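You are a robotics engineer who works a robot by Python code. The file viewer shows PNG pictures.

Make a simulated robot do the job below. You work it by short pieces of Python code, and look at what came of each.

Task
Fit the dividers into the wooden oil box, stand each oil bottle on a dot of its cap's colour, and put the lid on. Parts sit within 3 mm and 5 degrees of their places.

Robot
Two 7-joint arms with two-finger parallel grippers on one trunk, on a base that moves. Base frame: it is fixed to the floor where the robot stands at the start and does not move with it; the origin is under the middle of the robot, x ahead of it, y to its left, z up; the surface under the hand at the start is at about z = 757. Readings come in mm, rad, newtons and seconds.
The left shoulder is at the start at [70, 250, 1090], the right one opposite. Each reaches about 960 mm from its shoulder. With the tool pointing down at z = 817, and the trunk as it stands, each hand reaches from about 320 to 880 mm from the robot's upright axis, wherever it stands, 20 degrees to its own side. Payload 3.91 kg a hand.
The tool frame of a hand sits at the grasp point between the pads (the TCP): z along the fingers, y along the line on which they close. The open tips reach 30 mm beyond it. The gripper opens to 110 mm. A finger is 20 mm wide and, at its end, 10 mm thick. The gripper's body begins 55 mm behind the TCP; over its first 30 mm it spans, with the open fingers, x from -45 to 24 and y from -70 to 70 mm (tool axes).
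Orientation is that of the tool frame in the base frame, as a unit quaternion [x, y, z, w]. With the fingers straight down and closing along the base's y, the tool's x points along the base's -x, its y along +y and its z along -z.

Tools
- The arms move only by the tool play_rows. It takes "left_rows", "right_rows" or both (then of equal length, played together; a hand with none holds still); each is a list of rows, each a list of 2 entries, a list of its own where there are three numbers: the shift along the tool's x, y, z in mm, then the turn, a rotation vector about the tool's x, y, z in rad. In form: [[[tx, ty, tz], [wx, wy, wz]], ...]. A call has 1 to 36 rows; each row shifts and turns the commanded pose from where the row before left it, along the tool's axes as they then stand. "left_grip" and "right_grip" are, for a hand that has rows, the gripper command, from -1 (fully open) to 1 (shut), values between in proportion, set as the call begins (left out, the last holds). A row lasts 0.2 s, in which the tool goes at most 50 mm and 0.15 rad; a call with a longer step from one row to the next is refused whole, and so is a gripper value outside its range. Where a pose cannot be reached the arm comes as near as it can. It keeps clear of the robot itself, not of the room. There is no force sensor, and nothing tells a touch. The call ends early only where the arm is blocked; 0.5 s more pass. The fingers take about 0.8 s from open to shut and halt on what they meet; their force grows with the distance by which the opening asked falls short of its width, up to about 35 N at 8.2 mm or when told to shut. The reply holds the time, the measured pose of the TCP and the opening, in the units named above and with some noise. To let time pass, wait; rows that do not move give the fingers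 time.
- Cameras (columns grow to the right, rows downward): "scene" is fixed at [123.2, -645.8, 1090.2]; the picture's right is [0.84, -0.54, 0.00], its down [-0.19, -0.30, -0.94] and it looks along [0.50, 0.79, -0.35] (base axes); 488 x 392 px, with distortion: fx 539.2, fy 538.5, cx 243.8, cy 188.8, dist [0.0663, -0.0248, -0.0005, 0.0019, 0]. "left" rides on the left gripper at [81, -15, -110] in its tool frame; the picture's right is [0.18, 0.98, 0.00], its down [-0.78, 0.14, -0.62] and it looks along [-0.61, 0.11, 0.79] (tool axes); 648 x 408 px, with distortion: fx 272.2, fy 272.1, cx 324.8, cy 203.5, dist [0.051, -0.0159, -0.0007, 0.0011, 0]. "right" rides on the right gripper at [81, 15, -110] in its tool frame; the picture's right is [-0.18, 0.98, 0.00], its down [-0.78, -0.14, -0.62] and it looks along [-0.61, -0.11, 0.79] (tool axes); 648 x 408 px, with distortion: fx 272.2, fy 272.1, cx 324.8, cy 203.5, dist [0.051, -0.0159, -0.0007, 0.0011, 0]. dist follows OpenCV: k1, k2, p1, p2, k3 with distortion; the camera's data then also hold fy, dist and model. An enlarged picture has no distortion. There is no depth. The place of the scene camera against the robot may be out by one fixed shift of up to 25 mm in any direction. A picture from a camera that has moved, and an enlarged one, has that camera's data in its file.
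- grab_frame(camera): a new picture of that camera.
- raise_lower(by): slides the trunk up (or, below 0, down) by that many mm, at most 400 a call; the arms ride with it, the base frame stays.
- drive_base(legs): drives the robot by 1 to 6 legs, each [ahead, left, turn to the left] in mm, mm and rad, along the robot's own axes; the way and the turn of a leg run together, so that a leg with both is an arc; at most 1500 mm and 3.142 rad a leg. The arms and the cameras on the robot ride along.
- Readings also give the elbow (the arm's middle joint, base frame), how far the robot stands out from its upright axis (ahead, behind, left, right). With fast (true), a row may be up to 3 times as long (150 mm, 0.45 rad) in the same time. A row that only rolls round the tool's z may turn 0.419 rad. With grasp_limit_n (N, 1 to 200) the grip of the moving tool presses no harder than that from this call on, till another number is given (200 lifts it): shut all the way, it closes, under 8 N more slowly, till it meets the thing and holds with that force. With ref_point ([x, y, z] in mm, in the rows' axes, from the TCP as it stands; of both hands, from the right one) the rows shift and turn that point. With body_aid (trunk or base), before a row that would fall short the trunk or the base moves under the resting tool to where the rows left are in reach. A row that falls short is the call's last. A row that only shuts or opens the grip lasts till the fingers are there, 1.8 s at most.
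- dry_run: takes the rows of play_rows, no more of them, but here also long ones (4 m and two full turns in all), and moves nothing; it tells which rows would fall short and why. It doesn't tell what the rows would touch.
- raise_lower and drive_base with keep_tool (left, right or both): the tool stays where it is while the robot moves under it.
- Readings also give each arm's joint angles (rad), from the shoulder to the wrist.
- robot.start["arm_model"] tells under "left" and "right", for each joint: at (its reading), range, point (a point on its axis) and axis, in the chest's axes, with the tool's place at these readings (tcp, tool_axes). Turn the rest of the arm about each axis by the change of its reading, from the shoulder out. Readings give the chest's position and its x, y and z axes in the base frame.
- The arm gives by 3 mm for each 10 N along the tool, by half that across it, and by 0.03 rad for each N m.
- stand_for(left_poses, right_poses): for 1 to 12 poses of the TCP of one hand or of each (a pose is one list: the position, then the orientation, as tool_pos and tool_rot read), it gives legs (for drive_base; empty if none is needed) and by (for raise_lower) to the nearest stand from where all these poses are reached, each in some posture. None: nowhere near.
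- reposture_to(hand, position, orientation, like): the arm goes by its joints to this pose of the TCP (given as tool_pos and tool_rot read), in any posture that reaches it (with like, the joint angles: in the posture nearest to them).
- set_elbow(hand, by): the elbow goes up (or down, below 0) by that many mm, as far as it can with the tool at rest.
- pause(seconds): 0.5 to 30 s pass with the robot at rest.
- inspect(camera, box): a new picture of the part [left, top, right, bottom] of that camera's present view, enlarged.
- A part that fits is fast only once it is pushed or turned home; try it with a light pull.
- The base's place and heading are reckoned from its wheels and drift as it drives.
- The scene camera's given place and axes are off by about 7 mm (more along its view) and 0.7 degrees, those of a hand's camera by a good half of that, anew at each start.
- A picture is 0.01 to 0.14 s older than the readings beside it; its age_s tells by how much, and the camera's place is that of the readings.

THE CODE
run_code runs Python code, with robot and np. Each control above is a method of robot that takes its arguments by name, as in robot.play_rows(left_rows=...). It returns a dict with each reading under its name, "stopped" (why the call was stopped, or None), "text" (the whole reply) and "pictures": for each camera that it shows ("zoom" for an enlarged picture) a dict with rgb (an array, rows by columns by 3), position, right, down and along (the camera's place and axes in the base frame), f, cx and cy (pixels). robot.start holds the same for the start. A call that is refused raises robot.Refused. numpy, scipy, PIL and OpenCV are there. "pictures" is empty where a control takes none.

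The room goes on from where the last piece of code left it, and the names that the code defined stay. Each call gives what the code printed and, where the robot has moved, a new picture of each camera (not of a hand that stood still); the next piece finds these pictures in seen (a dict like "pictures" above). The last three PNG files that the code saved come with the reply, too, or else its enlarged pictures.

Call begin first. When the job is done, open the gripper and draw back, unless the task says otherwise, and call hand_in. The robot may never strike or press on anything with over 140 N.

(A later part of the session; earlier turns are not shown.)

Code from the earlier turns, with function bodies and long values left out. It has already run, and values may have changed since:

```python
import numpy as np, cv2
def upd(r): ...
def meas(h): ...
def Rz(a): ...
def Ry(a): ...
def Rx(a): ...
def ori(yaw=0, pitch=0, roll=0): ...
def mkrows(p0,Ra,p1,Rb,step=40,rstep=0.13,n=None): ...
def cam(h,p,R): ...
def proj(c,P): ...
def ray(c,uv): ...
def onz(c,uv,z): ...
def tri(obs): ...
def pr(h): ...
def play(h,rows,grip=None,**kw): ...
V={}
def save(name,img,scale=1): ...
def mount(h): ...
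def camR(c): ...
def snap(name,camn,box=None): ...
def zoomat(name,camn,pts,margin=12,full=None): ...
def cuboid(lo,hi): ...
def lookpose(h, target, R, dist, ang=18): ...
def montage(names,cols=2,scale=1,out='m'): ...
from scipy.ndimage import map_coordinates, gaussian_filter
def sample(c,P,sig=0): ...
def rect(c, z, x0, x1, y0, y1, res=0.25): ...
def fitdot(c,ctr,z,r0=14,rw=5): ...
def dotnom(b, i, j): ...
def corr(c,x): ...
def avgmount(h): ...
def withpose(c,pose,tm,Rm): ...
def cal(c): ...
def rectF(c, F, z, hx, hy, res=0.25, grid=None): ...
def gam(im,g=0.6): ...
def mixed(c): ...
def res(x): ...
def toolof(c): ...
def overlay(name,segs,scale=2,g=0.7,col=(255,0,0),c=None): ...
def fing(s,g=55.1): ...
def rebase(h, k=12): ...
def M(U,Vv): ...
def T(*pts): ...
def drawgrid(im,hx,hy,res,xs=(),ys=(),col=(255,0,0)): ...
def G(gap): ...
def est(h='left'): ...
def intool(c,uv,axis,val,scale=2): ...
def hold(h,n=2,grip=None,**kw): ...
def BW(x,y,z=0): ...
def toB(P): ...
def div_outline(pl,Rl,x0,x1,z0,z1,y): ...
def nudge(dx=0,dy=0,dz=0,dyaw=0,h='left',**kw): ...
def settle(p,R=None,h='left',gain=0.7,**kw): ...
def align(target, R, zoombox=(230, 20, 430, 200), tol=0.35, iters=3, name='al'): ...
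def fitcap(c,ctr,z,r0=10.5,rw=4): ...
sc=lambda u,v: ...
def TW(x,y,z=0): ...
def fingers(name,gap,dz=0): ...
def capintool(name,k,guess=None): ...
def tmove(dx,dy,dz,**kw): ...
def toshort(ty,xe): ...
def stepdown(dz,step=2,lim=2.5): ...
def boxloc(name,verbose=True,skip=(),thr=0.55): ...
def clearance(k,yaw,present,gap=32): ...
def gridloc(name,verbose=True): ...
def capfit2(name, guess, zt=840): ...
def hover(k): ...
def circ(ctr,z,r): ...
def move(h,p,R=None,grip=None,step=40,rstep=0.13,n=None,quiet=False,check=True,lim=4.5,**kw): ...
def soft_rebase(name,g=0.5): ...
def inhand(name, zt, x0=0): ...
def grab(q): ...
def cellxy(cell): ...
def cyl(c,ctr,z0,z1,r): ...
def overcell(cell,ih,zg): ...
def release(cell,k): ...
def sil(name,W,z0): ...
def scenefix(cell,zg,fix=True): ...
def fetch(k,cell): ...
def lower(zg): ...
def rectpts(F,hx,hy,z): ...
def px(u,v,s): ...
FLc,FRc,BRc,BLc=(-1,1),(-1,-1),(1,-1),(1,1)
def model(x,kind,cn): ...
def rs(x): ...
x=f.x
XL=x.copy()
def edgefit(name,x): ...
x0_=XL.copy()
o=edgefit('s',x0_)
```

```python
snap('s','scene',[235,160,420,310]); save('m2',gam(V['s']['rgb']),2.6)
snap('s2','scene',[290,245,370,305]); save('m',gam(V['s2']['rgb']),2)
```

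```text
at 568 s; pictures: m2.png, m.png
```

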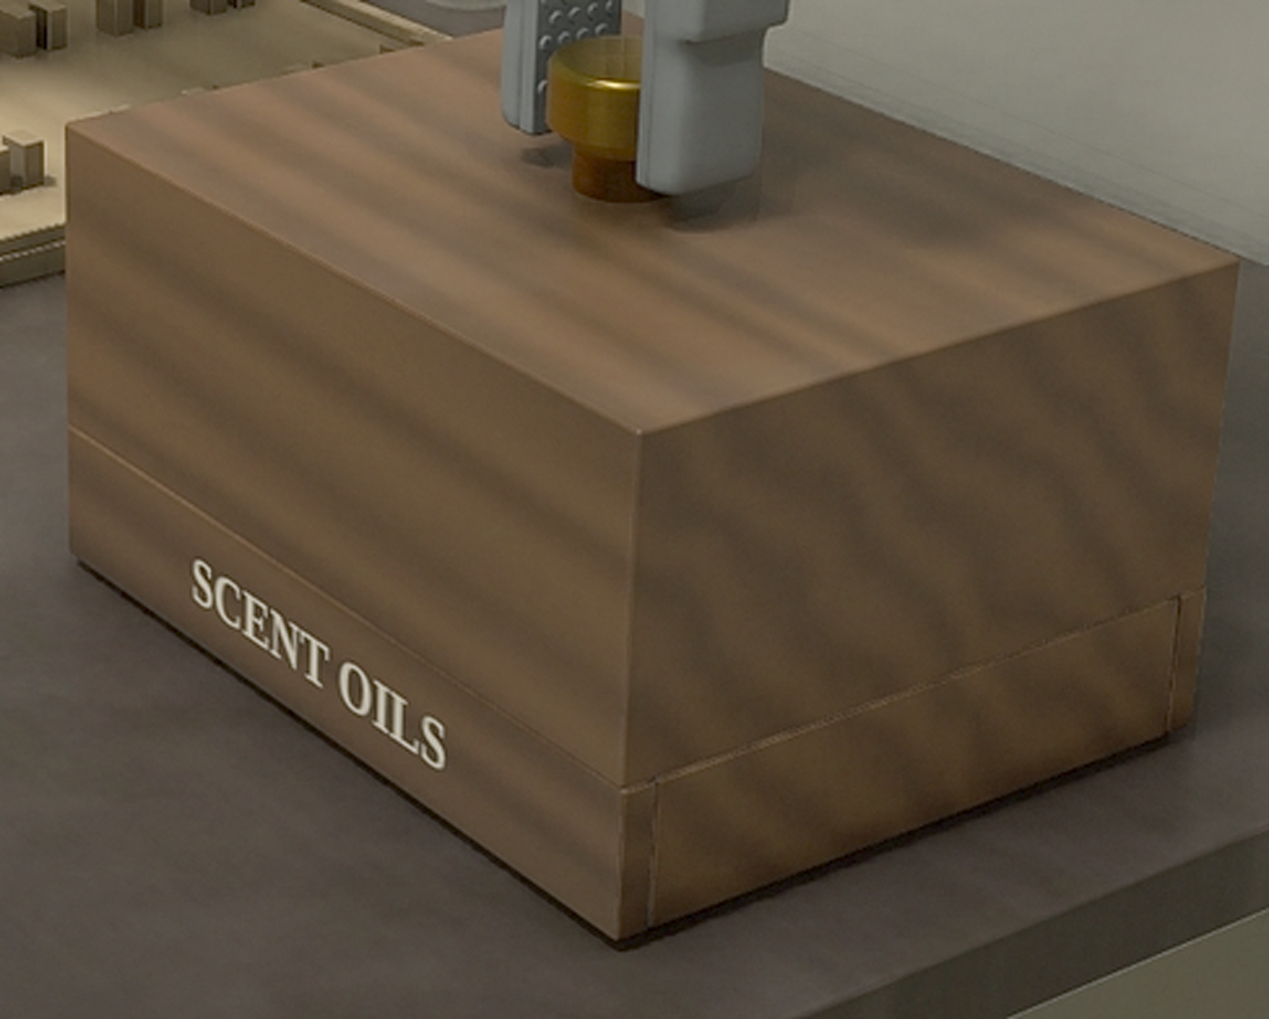

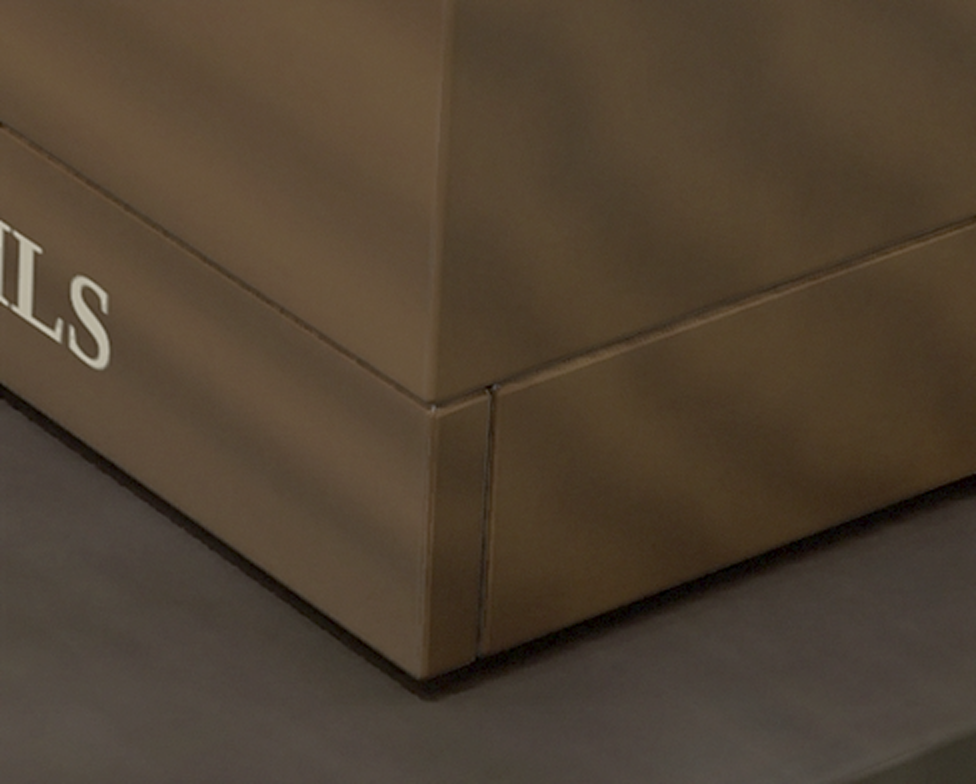

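```python
nudge(0,0,3.5,step=2)
hold('left',4,G(60)); pr('left')
nudge(0,0,45,step=10,quiet=True)
move('left',BW(0,0,1000),grip=-1.0,step=25,quiet=True)
move('left',[480,60,1020],ori(0,0))
upd(robot.pause(seconds=1.5))
snap('s','scene',[235,160,420,310]); save('m2',gam(V['s']['rgb']),2.2)
snap('s3','scene',[50,50,340,240]); save('m',gam(V['s3']['rgb']),2)
```

```text
left t 568.2 pos [ 527.9 -188.8  884.9] err [-0.24  1.03  0.9 ] roterr deg [-0.23  0.12 -0.3 ] gap 27.1 q [1.642, -0.133, -1.684, 1.333, 1.669, -1.464, 1.436]
left t 569.4 pos [ 528.3 -189.3  885.2] err [0.16 0.53 1.2 ] roterr deg [-0.11  0.23 -0.3 ] gap 60.2 q [1.641, -0.133, -1.684, 1.333, 1.67, -1.466, 1.436]
left t 573.8 pos [ 479.3   60.  1022. ] err [-0.7  0.   2. ] roterr deg [-0.34  0.11 -0.11] gap 109.7 q [1.813, 0.508, -1.51, 1.958, 1.836, -1.648, 1.464]
at 575 s; pictures: scene, left, m2.png, m.png
```

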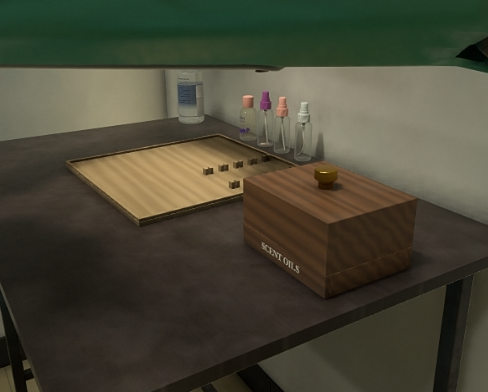

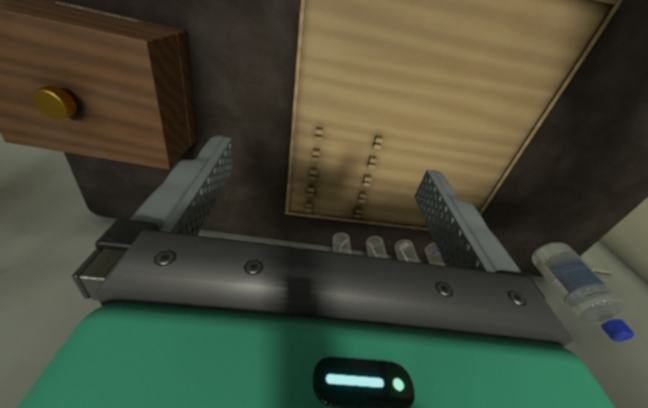

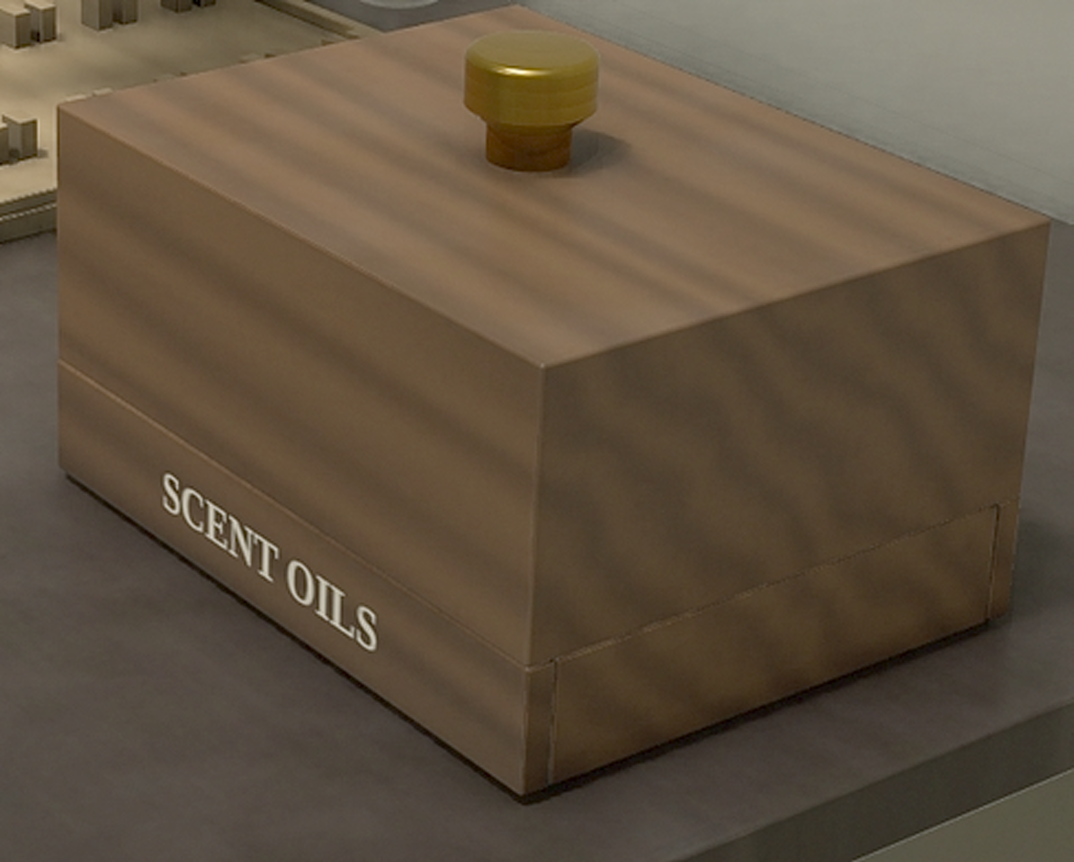

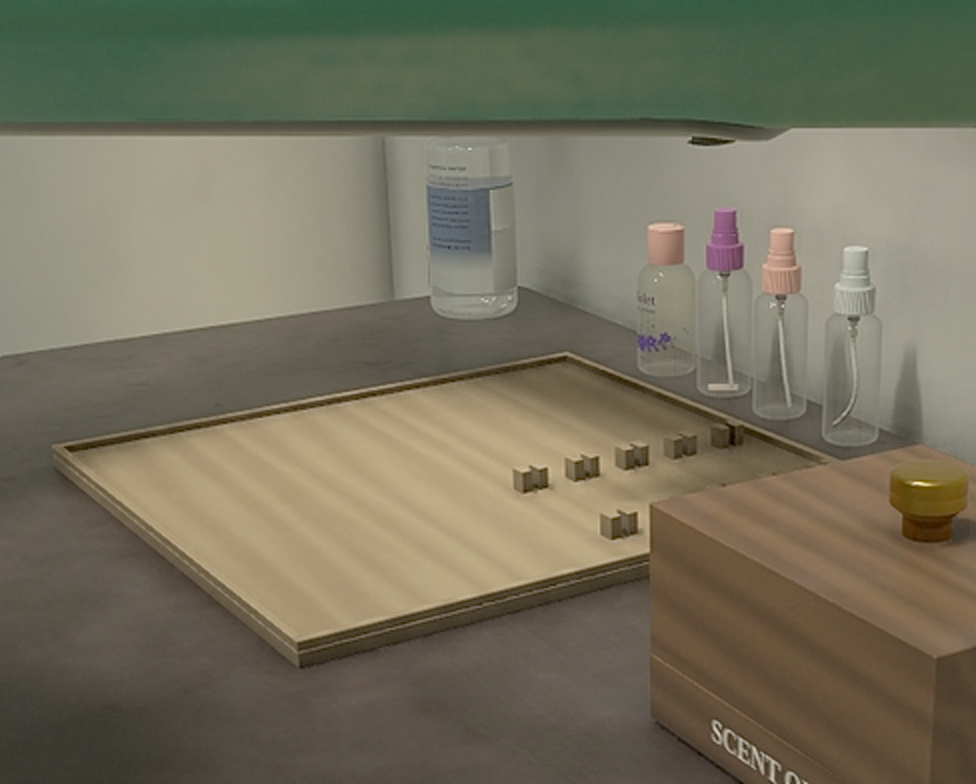

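Request:
hand_in()

```text
Handed in.
```

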